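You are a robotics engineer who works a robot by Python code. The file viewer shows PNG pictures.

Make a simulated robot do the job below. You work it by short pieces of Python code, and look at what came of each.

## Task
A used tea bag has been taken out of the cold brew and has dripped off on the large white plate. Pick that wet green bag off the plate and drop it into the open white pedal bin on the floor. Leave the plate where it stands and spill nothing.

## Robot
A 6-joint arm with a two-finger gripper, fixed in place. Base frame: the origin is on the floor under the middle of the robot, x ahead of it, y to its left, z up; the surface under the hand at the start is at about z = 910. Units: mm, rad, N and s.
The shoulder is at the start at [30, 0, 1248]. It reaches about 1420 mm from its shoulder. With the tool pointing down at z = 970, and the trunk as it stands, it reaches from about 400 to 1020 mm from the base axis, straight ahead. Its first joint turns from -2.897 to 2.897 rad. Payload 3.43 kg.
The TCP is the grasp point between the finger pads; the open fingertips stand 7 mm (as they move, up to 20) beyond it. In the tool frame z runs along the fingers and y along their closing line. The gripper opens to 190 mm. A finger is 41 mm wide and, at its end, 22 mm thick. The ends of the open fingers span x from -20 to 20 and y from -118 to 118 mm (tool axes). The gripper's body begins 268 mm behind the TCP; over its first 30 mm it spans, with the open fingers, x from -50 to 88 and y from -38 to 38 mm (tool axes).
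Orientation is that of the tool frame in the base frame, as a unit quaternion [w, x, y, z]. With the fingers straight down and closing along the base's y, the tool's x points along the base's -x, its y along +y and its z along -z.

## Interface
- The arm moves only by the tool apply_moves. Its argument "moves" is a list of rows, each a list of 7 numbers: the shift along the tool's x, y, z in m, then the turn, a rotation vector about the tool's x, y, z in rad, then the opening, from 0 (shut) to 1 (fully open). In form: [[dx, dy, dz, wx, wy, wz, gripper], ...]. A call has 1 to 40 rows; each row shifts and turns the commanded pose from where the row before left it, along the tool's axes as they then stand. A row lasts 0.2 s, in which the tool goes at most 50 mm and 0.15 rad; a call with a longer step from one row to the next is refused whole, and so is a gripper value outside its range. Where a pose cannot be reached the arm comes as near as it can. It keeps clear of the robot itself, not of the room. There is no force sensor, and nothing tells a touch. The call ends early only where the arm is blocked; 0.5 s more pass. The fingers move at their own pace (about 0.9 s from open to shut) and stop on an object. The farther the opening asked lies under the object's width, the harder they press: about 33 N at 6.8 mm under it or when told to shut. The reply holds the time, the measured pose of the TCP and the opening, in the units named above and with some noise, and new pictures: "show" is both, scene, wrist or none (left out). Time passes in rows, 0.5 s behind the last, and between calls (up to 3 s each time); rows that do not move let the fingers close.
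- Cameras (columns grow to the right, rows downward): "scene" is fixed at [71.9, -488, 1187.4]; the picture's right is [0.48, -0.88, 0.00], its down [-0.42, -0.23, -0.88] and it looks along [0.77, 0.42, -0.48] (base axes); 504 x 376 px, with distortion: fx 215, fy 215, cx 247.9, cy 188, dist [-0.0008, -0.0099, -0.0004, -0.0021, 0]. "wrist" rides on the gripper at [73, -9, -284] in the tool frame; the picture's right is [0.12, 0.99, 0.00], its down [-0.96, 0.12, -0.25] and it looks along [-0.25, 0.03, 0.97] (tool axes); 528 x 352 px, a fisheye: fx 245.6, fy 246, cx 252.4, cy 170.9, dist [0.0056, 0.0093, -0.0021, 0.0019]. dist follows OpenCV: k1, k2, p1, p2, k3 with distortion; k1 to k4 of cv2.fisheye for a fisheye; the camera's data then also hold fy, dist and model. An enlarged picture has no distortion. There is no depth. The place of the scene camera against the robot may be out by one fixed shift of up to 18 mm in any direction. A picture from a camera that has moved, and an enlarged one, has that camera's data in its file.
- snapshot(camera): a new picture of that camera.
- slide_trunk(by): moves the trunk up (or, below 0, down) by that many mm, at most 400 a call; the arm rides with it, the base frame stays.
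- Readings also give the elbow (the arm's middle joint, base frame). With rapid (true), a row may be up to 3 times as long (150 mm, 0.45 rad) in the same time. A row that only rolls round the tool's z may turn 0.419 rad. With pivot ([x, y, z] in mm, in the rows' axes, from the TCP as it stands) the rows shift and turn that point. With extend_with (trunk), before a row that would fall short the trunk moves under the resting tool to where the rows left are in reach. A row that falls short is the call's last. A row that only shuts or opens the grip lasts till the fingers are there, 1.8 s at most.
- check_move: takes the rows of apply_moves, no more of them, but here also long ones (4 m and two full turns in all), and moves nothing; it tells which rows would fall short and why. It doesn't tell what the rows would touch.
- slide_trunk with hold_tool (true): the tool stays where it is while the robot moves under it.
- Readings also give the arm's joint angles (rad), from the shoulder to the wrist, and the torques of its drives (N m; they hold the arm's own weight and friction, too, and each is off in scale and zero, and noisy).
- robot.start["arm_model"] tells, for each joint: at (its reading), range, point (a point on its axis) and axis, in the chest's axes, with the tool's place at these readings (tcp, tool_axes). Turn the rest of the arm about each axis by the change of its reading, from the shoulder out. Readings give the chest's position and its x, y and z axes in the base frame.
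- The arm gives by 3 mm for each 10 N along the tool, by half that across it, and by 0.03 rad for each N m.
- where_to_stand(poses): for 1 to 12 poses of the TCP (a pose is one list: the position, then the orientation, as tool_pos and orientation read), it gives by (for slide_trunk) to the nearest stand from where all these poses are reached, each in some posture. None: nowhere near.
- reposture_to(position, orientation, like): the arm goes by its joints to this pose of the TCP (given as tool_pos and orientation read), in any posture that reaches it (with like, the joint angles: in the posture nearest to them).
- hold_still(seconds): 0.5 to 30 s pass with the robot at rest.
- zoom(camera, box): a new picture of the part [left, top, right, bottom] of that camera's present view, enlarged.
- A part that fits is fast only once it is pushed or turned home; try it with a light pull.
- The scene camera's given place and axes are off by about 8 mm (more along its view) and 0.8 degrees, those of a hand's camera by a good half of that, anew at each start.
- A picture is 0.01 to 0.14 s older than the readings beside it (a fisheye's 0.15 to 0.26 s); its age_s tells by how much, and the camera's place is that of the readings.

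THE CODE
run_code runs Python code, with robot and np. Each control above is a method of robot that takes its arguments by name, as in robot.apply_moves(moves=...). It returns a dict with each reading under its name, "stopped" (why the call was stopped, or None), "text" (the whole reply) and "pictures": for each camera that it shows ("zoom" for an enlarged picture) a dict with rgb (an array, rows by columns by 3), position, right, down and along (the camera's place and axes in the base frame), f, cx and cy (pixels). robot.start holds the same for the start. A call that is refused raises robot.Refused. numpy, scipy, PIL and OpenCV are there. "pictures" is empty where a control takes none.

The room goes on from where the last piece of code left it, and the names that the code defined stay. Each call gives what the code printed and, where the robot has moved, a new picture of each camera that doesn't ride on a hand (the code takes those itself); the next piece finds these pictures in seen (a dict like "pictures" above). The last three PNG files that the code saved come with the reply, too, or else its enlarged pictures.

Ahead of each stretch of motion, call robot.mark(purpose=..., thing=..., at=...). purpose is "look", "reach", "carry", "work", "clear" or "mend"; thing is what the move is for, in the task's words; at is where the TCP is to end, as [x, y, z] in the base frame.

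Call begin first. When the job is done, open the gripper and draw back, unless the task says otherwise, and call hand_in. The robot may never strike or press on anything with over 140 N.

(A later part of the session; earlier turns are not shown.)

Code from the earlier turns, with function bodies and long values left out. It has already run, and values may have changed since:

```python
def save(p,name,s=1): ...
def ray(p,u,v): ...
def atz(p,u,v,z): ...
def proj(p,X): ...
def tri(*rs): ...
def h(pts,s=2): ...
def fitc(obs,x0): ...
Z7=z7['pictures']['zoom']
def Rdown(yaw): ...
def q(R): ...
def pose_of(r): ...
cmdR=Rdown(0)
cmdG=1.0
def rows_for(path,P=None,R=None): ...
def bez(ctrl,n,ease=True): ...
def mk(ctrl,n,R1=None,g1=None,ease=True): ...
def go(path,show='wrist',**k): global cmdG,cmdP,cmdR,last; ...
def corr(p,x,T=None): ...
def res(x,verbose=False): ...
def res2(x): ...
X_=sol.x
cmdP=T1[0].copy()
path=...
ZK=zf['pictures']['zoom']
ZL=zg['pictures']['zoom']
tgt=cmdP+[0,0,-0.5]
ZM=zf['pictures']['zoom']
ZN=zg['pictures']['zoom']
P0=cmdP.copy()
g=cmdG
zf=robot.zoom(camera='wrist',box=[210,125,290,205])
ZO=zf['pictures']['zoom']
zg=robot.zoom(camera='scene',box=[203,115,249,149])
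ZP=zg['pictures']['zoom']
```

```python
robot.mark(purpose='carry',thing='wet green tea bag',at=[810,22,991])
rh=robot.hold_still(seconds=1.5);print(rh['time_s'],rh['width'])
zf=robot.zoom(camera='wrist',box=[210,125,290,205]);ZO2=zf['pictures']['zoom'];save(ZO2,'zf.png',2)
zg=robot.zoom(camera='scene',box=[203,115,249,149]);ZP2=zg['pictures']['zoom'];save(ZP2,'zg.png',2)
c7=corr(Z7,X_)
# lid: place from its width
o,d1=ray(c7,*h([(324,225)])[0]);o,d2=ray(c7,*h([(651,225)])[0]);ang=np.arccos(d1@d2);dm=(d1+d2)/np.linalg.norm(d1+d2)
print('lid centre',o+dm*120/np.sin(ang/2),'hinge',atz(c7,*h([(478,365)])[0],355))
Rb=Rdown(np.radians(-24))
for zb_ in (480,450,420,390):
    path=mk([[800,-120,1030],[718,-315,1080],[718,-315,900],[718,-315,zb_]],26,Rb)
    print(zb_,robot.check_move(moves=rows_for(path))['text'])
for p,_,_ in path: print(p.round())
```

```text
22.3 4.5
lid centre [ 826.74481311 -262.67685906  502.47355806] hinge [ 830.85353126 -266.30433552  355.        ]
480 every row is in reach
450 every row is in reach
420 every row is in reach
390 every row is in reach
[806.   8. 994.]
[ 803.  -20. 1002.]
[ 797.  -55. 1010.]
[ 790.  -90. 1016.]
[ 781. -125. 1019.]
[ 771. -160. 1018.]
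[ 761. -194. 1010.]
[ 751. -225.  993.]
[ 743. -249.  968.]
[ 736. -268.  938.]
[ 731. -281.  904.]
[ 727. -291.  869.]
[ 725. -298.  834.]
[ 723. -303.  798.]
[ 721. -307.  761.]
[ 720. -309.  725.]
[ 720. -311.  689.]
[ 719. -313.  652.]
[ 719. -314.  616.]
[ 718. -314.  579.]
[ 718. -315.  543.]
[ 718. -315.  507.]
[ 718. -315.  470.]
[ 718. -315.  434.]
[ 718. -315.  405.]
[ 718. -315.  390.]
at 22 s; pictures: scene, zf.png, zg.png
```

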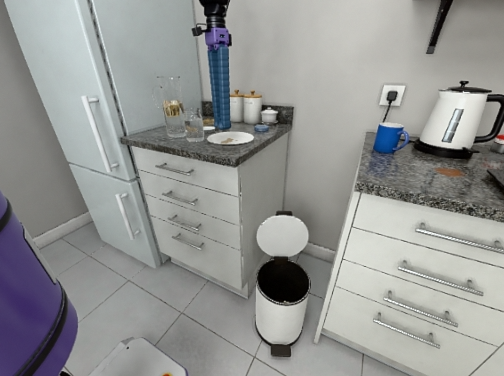

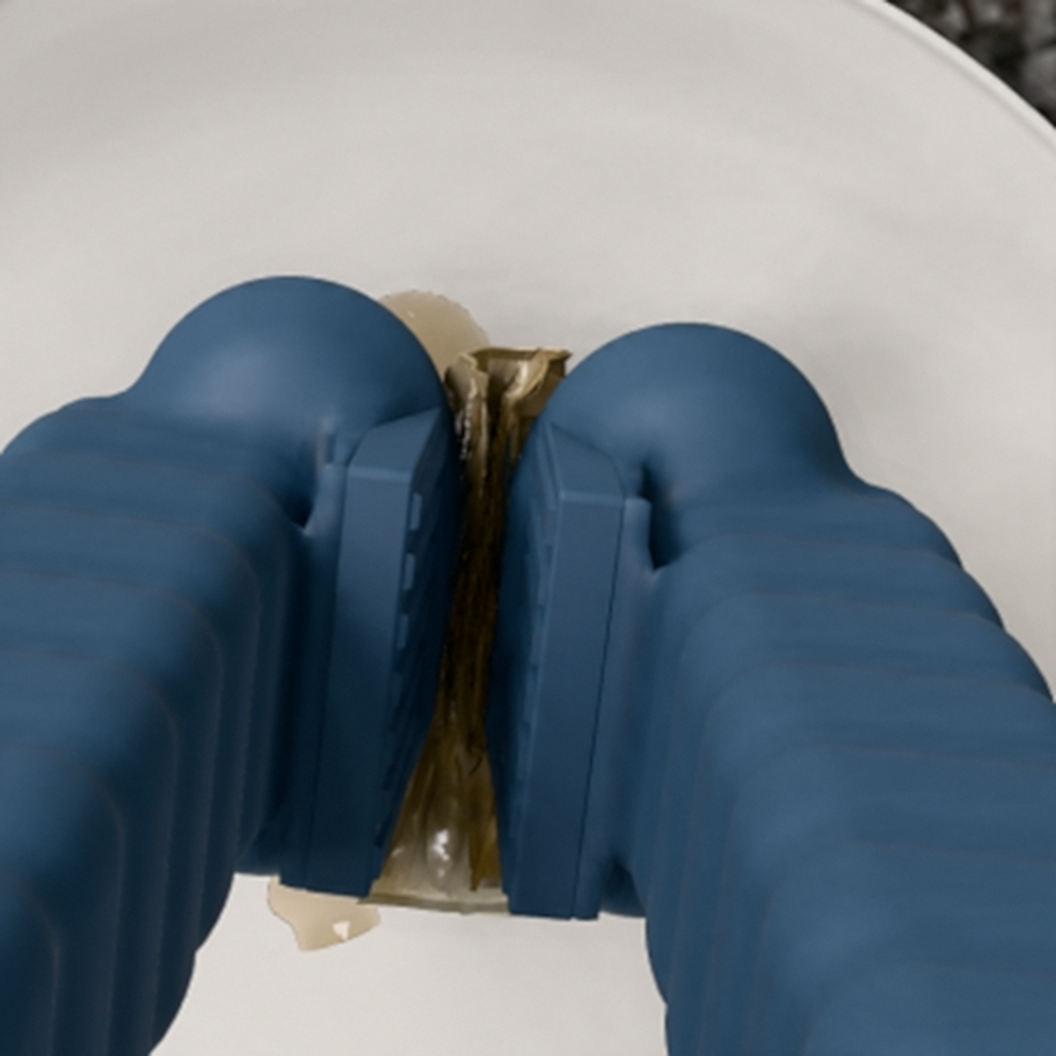

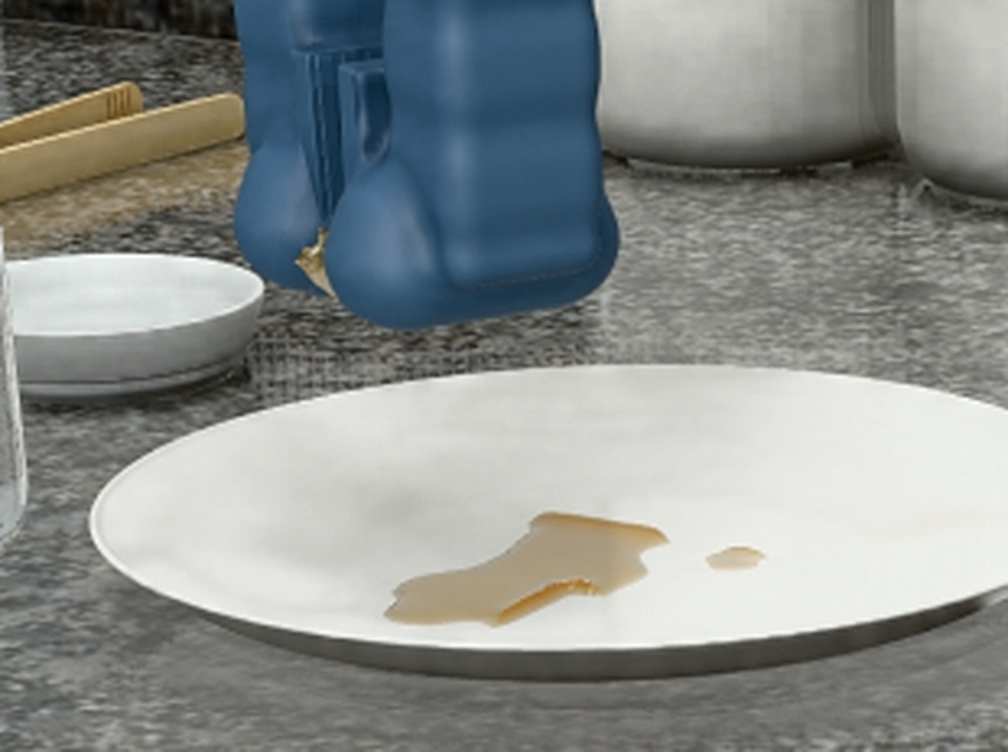

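```python
tgt=[714,-318,395]
robot.mark(purpose='carry',thing='wet green tea bag',at=tgt)
ctrl=[[790,-130,1000],[714,-318,1060],[714,-318,1000],[714,-318,800],tgt]
pts_,u_=bez([cmdP]+ctrl,400,ease=False)
pts_=np.array([cmdP]+pts_);n=26
v=np.ones(n);v[:4]=[.2,.45,.7,.9];v[-4:]=[.9,.7,.45,.2];uu=np.cumsum(v)/v.sum()
path=[(np.array([np.interp(a*400,np.arange(401),pts_[:,j]) for j in range(3)]),cmdR,cmdG) for a in uu]
print([p.round().tolist() for p,_,_ in path])
c=robot.check_move(moves=rows_for(path));print(c['text'])
assert 'every row is in reach' in c['text']
r12=go(path)
w3=robot.snapshot(camera='wrist');W3=w3['pictures']['wrist'];save(W3,'w3.png',2)
zg=robot.zoom(camera='scene',box=[230,200,340,320]);ZQ=zg['pictures']['zoom'];save(ZQ,'zg.png',2)
zf=robot.zoom(camera='wrist',box=[170,90,330,250]);ZR=zf['pictures']['zoom'];save(ZR,'zf.png',2)
```

```text
[[806.0, 15.0, 991.0], [804.0, -3.0, 993.0], [799.0, -31.0, 996.0], [792.0, -66.0, 1000.0], [782.0, -105.0, 1005.0], [772.0, -143.0, 1009.0], [760.0, -182.0, 1010.0], [748.0, -220.0, 1006.0], [737.0, -255.0, 991.0], [728.0, -282.0, 963.0], [722.0, -297.0, 926.0], [719.0, -306.0, 887.0], [717.0, -311.0, 847.0], [716.0, -314.0, 807.0], [715.0, -316.0, 767.0], [715.0, -317.0, 727.0], [714.0, -317.0, 687.0], [714.0, -318.0, 646.0], [714.0, -318.0, 606.0], [714.0, -318.0, 566.0], [714.0, -318.0, 526.0], [714.0, -318.0, 485.0], [714.0, -318.0, 449.0], [714.0, -318.0, 421.0], [714.0, -318.0, 403.0], [714.0, -318.0, 395.0]]
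every row is in reach
time_s: 27.9
tool_pos: [717.5, -319.1, 398.0]
orientation: [0.0, 0.237, 0.971, -0.001]
width: 4.5
joint angles: [0.435, 1.569, 0.0, 1.229, -0.002, 0.344, 0.047]
joint torques: [0.07, -43.99, 0.58, -9.7, -0.17, -0.1, 0.0]
elbow: [546.8, -239.7, 1203.6]
joints allow a turn about the tool's z of: [2.967, -2.967]
trunk travel left (down, up): [-225.0, 215.0]
chest position: [1.4, -0.2, 1247.4]
chest axes: [[1.0, 0.0, -0.0011], [0.0, 1.0, -0.0001], [0.0011, 0.0001, 1.0]]
err [ 3.5 -1.1  3. ] [ 0.002 -0.    -0.005]
at 28 s; pictures: scene, w3.png, zg.png, zf.png
```

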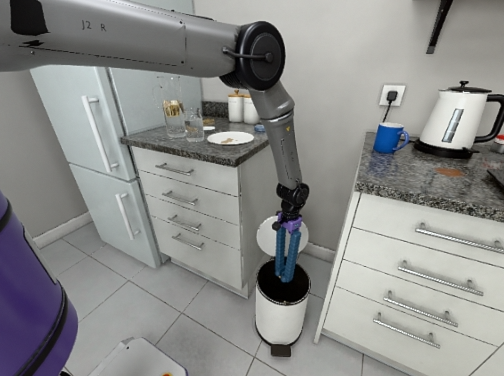

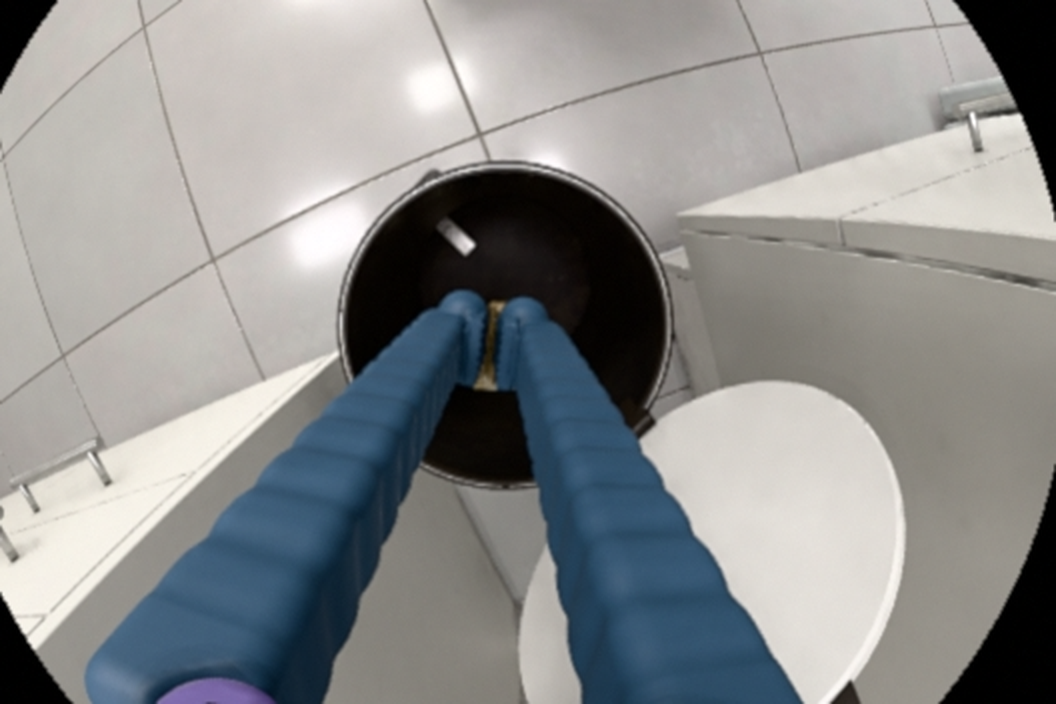

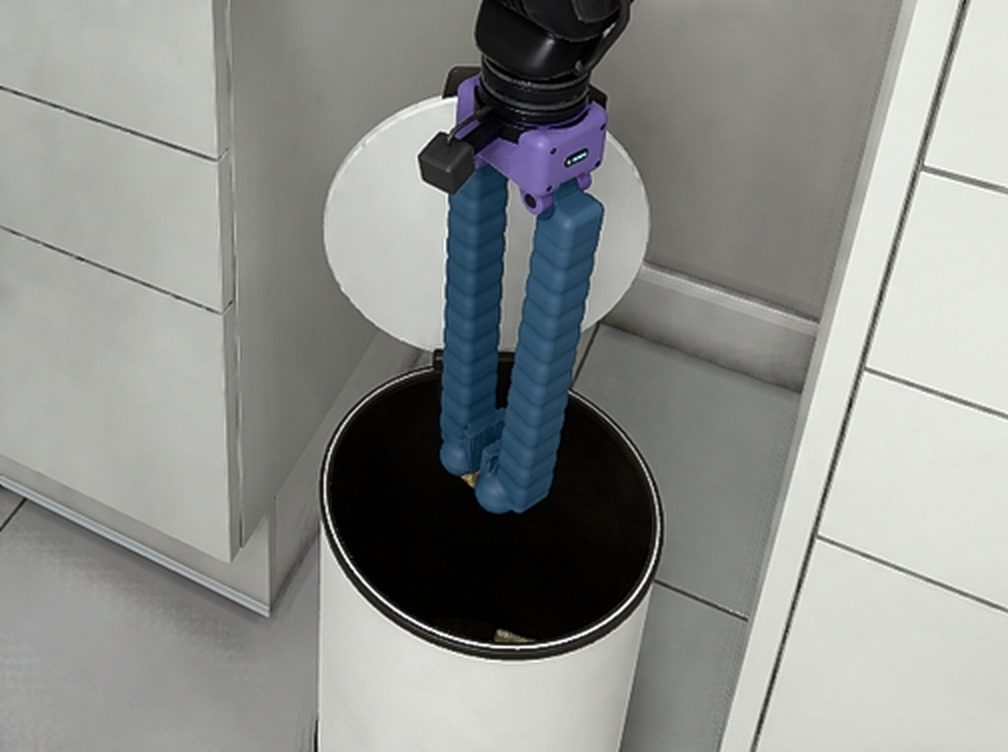

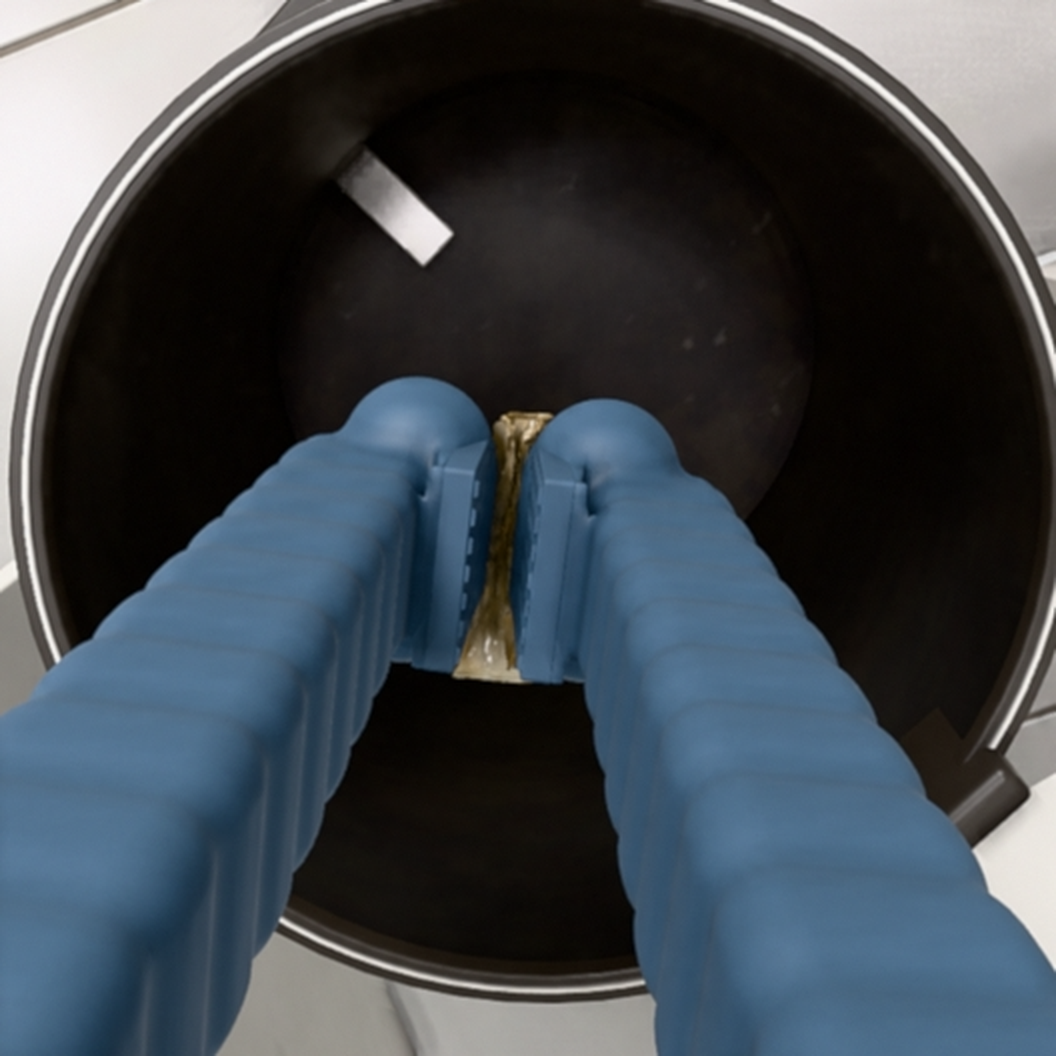

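```python
robot.mark(purpose='clear',thing='wet green tea bag',at=[717,-319,398])
r13=go([(cmdP,cmdR,25/190),(cmdP,cmdR,65/190)])
zf=robot.zoom(camera='wrist',box=[170,90,330,250]);ZS=zf['pictures']['zoom'];save(ZS,'zf.png',2)
zg=robot.zoom(camera='scene',box=[230,200,340,320]);ZT=zg['pictures']['zoom'];save(ZT,'zg.png',2)
```

```text
time_s: 29.3
tool_pos: [716.6, -318.8, 397.5]
orientation: [-0.001, 0.237, 0.971, -0.001]
width: 64.7
joint angles: [0.435, 1.567, 0.0, 1.23, -0.003, 0.346, 0.049]
joint torques: [-0.38, -44.38, 0.09, -11.0, -0.16, 0.06, -0.2]
elbow: [546.2, -239.7, 1204.2]
joints allow a turn about the tool's z of: [2.967, -2.967]
trunk travel left (down, up): [-225.0, 215.0]
chest position: [1.5, -0.3, 1247.4]
chest axes: [[1.0, 0.0, -0.0011], [0.0, 1.0, 0.0001], [0.0011, -0.0001, 1.0]]
err [ 2.6 -0.8  2.5] [ 0.002  0.001 -0.005]
at 29 s; pictures: scene, zf.png, zg.png
```

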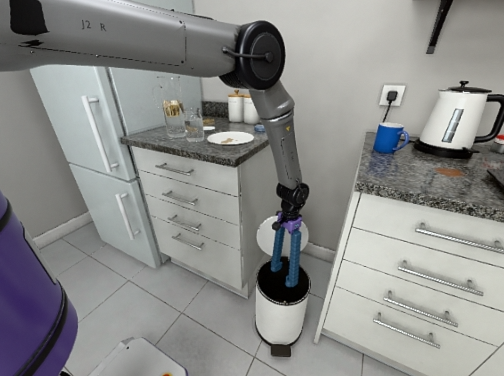

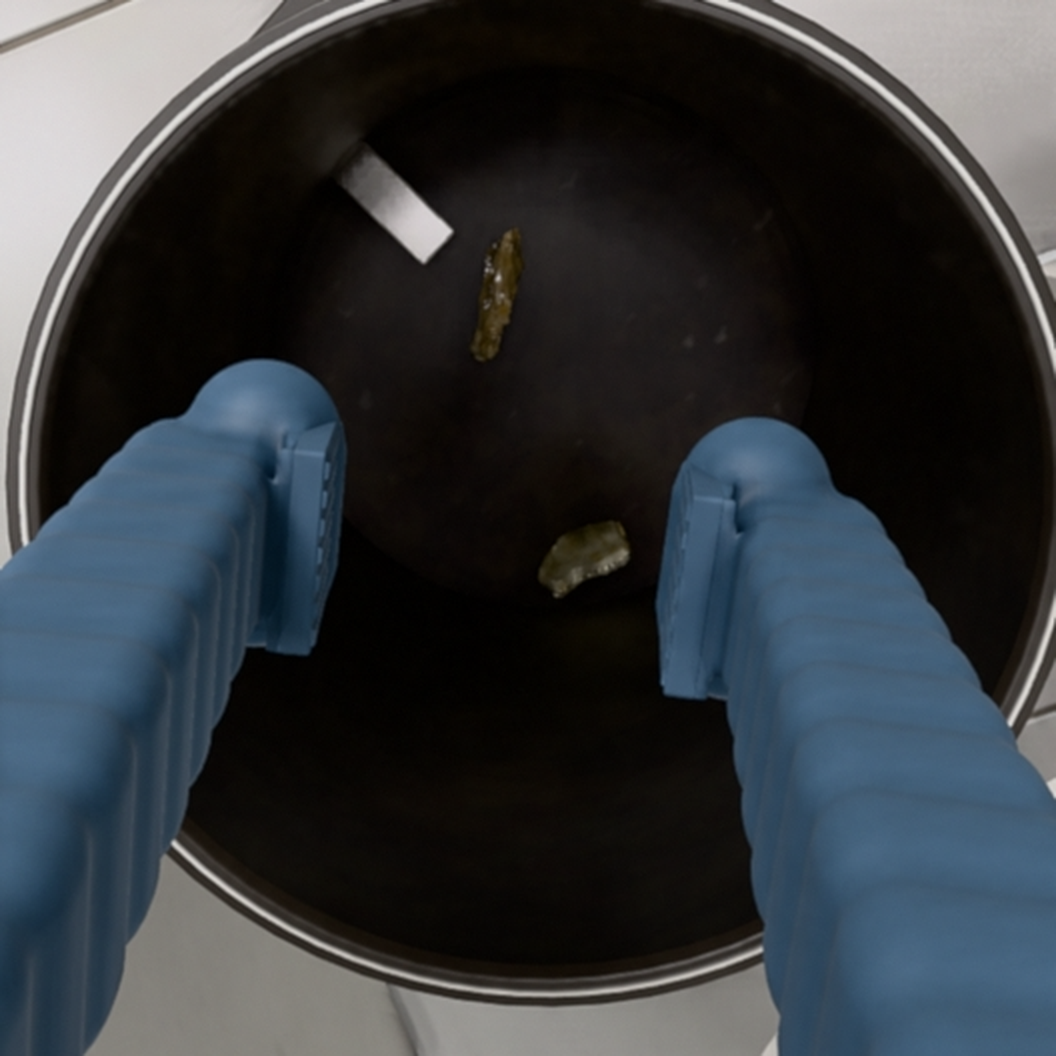

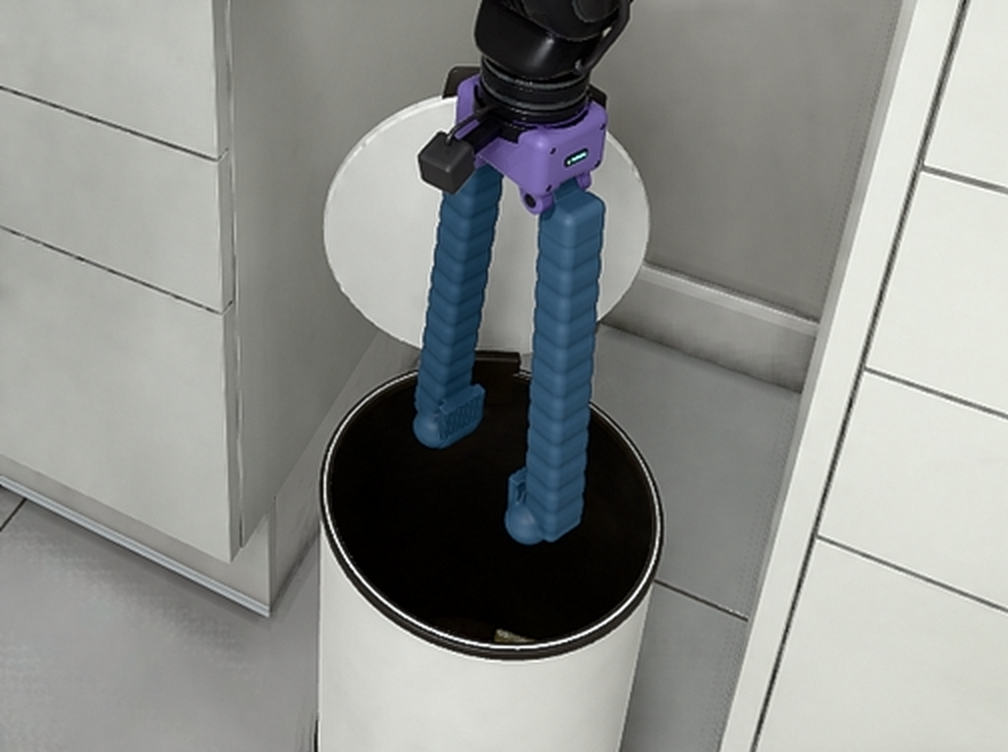

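```python
tgt=[620,-308,780]
robot.mark(purpose='clear',thing='pedal bin',at=tgt)
path=mk([[705,-320,560],tgt],11)
g0=cmdG
path=[(p,R_,g0+(1-g0)*float(np.clip((p[2]-580)/190,0,1))) for p,R_,_ in path]
c=robot.check_move(moves=rows_for(path));print(c['text'])
assert 'every row is in reach' in c['text']
r14=go(path)
w4=robot.snapshot(camera='wrist');W4=w4['pictures']['wrist'];save(W4,'w4.png',2)
u,v=proj(W4,[728,-313,150])
zf=robot.zoom(camera='wrist',box=[int(u-60),int(v-60),int(u+60),int(v+60)]);save(zf['pictures']['zoom'],'zf.png',2)
zg=robot.zoom(camera='scene',box=[150,80,290,180]);save(zg['pictures']['zoom'],'zg.png',2)
```

```text
every row is in reach
time_s: 31.9
tool_pos: [622.4, -307.7, 779.2]
orientation: [0.001, 0.237, 0.971, 0.0]
width: 190.1
joint angles: [0.482, 0.873, 0.0, 1.89, 0.007, 0.375, -0.009]
joint torques: [0.01, -38.26, 0.33, -10.88, -0.22, -0.2, -0.07]
elbow: [445.2, -214.9, 1578.5]
joints allow a turn about the tool's z of: [2.967, -2.967]
trunk travel left (down, up): [-225.0, 215.0]
chest position: [1.3, -0.1, 1247.4]
chest axes: [[1.0, 0.0, -0.0009], [0.0, 1.0, -0.0001], [0.0009, 0.0001, 1.0]]
err [ 2.4  0.3 -0.8] [-0.    -0.002 -0.005]
at 32 s; pictures: scene, w4.png, zf.png, zg.png
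```

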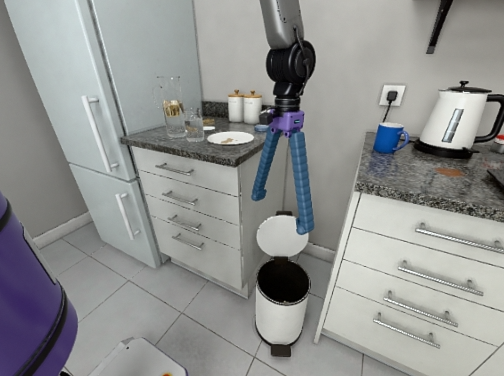

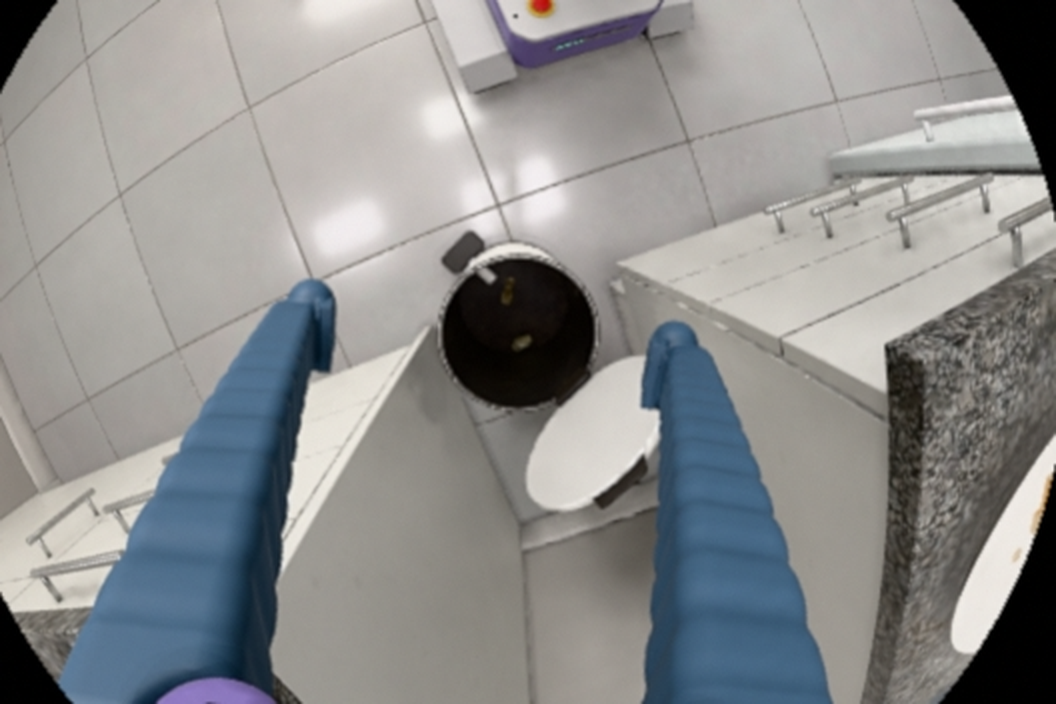

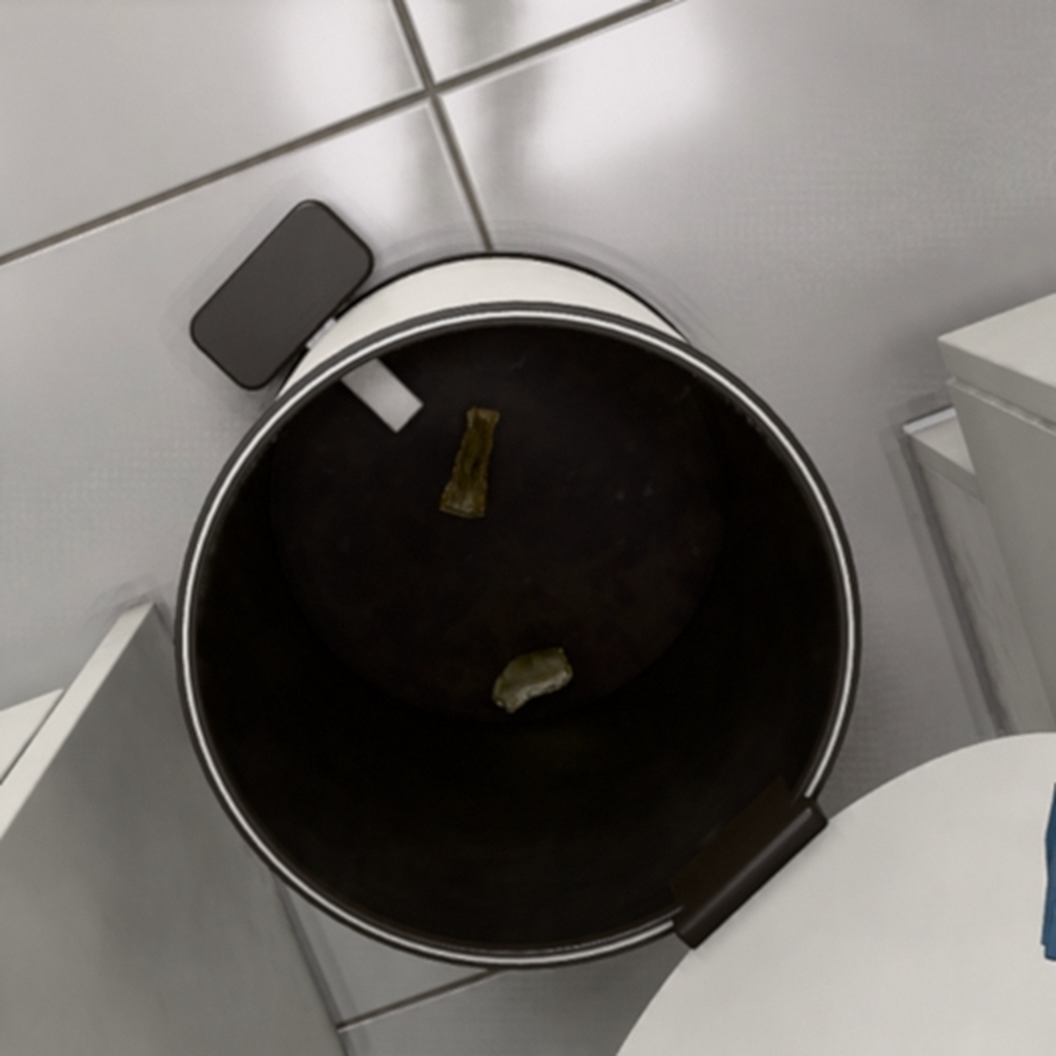

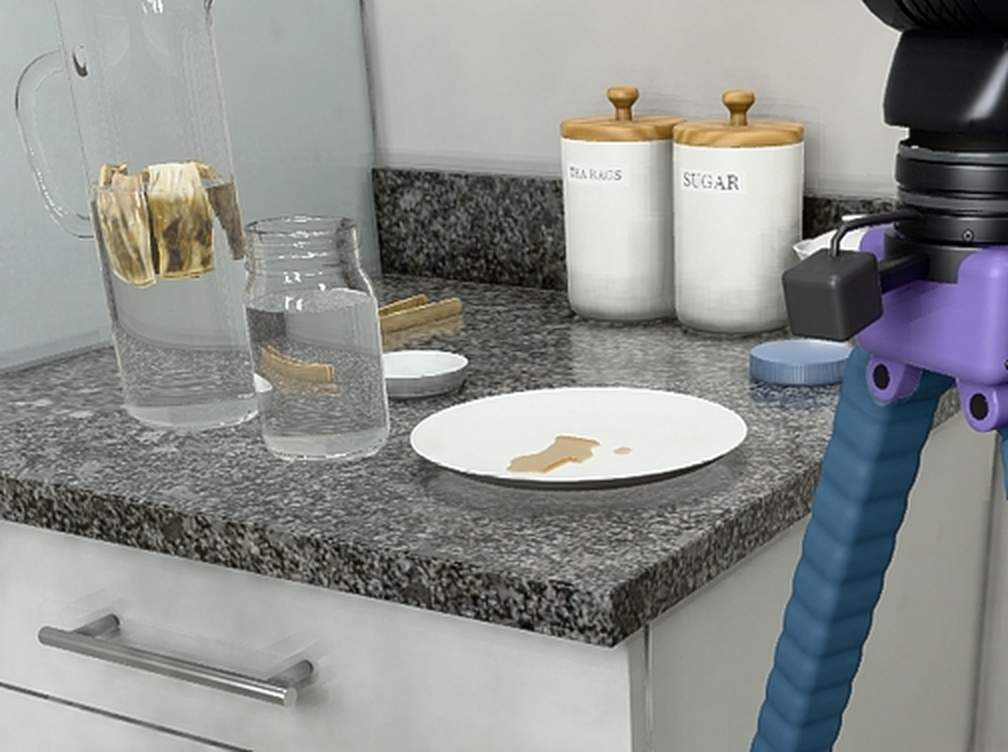

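Request:
hand_in()

```text
Handed in.
```

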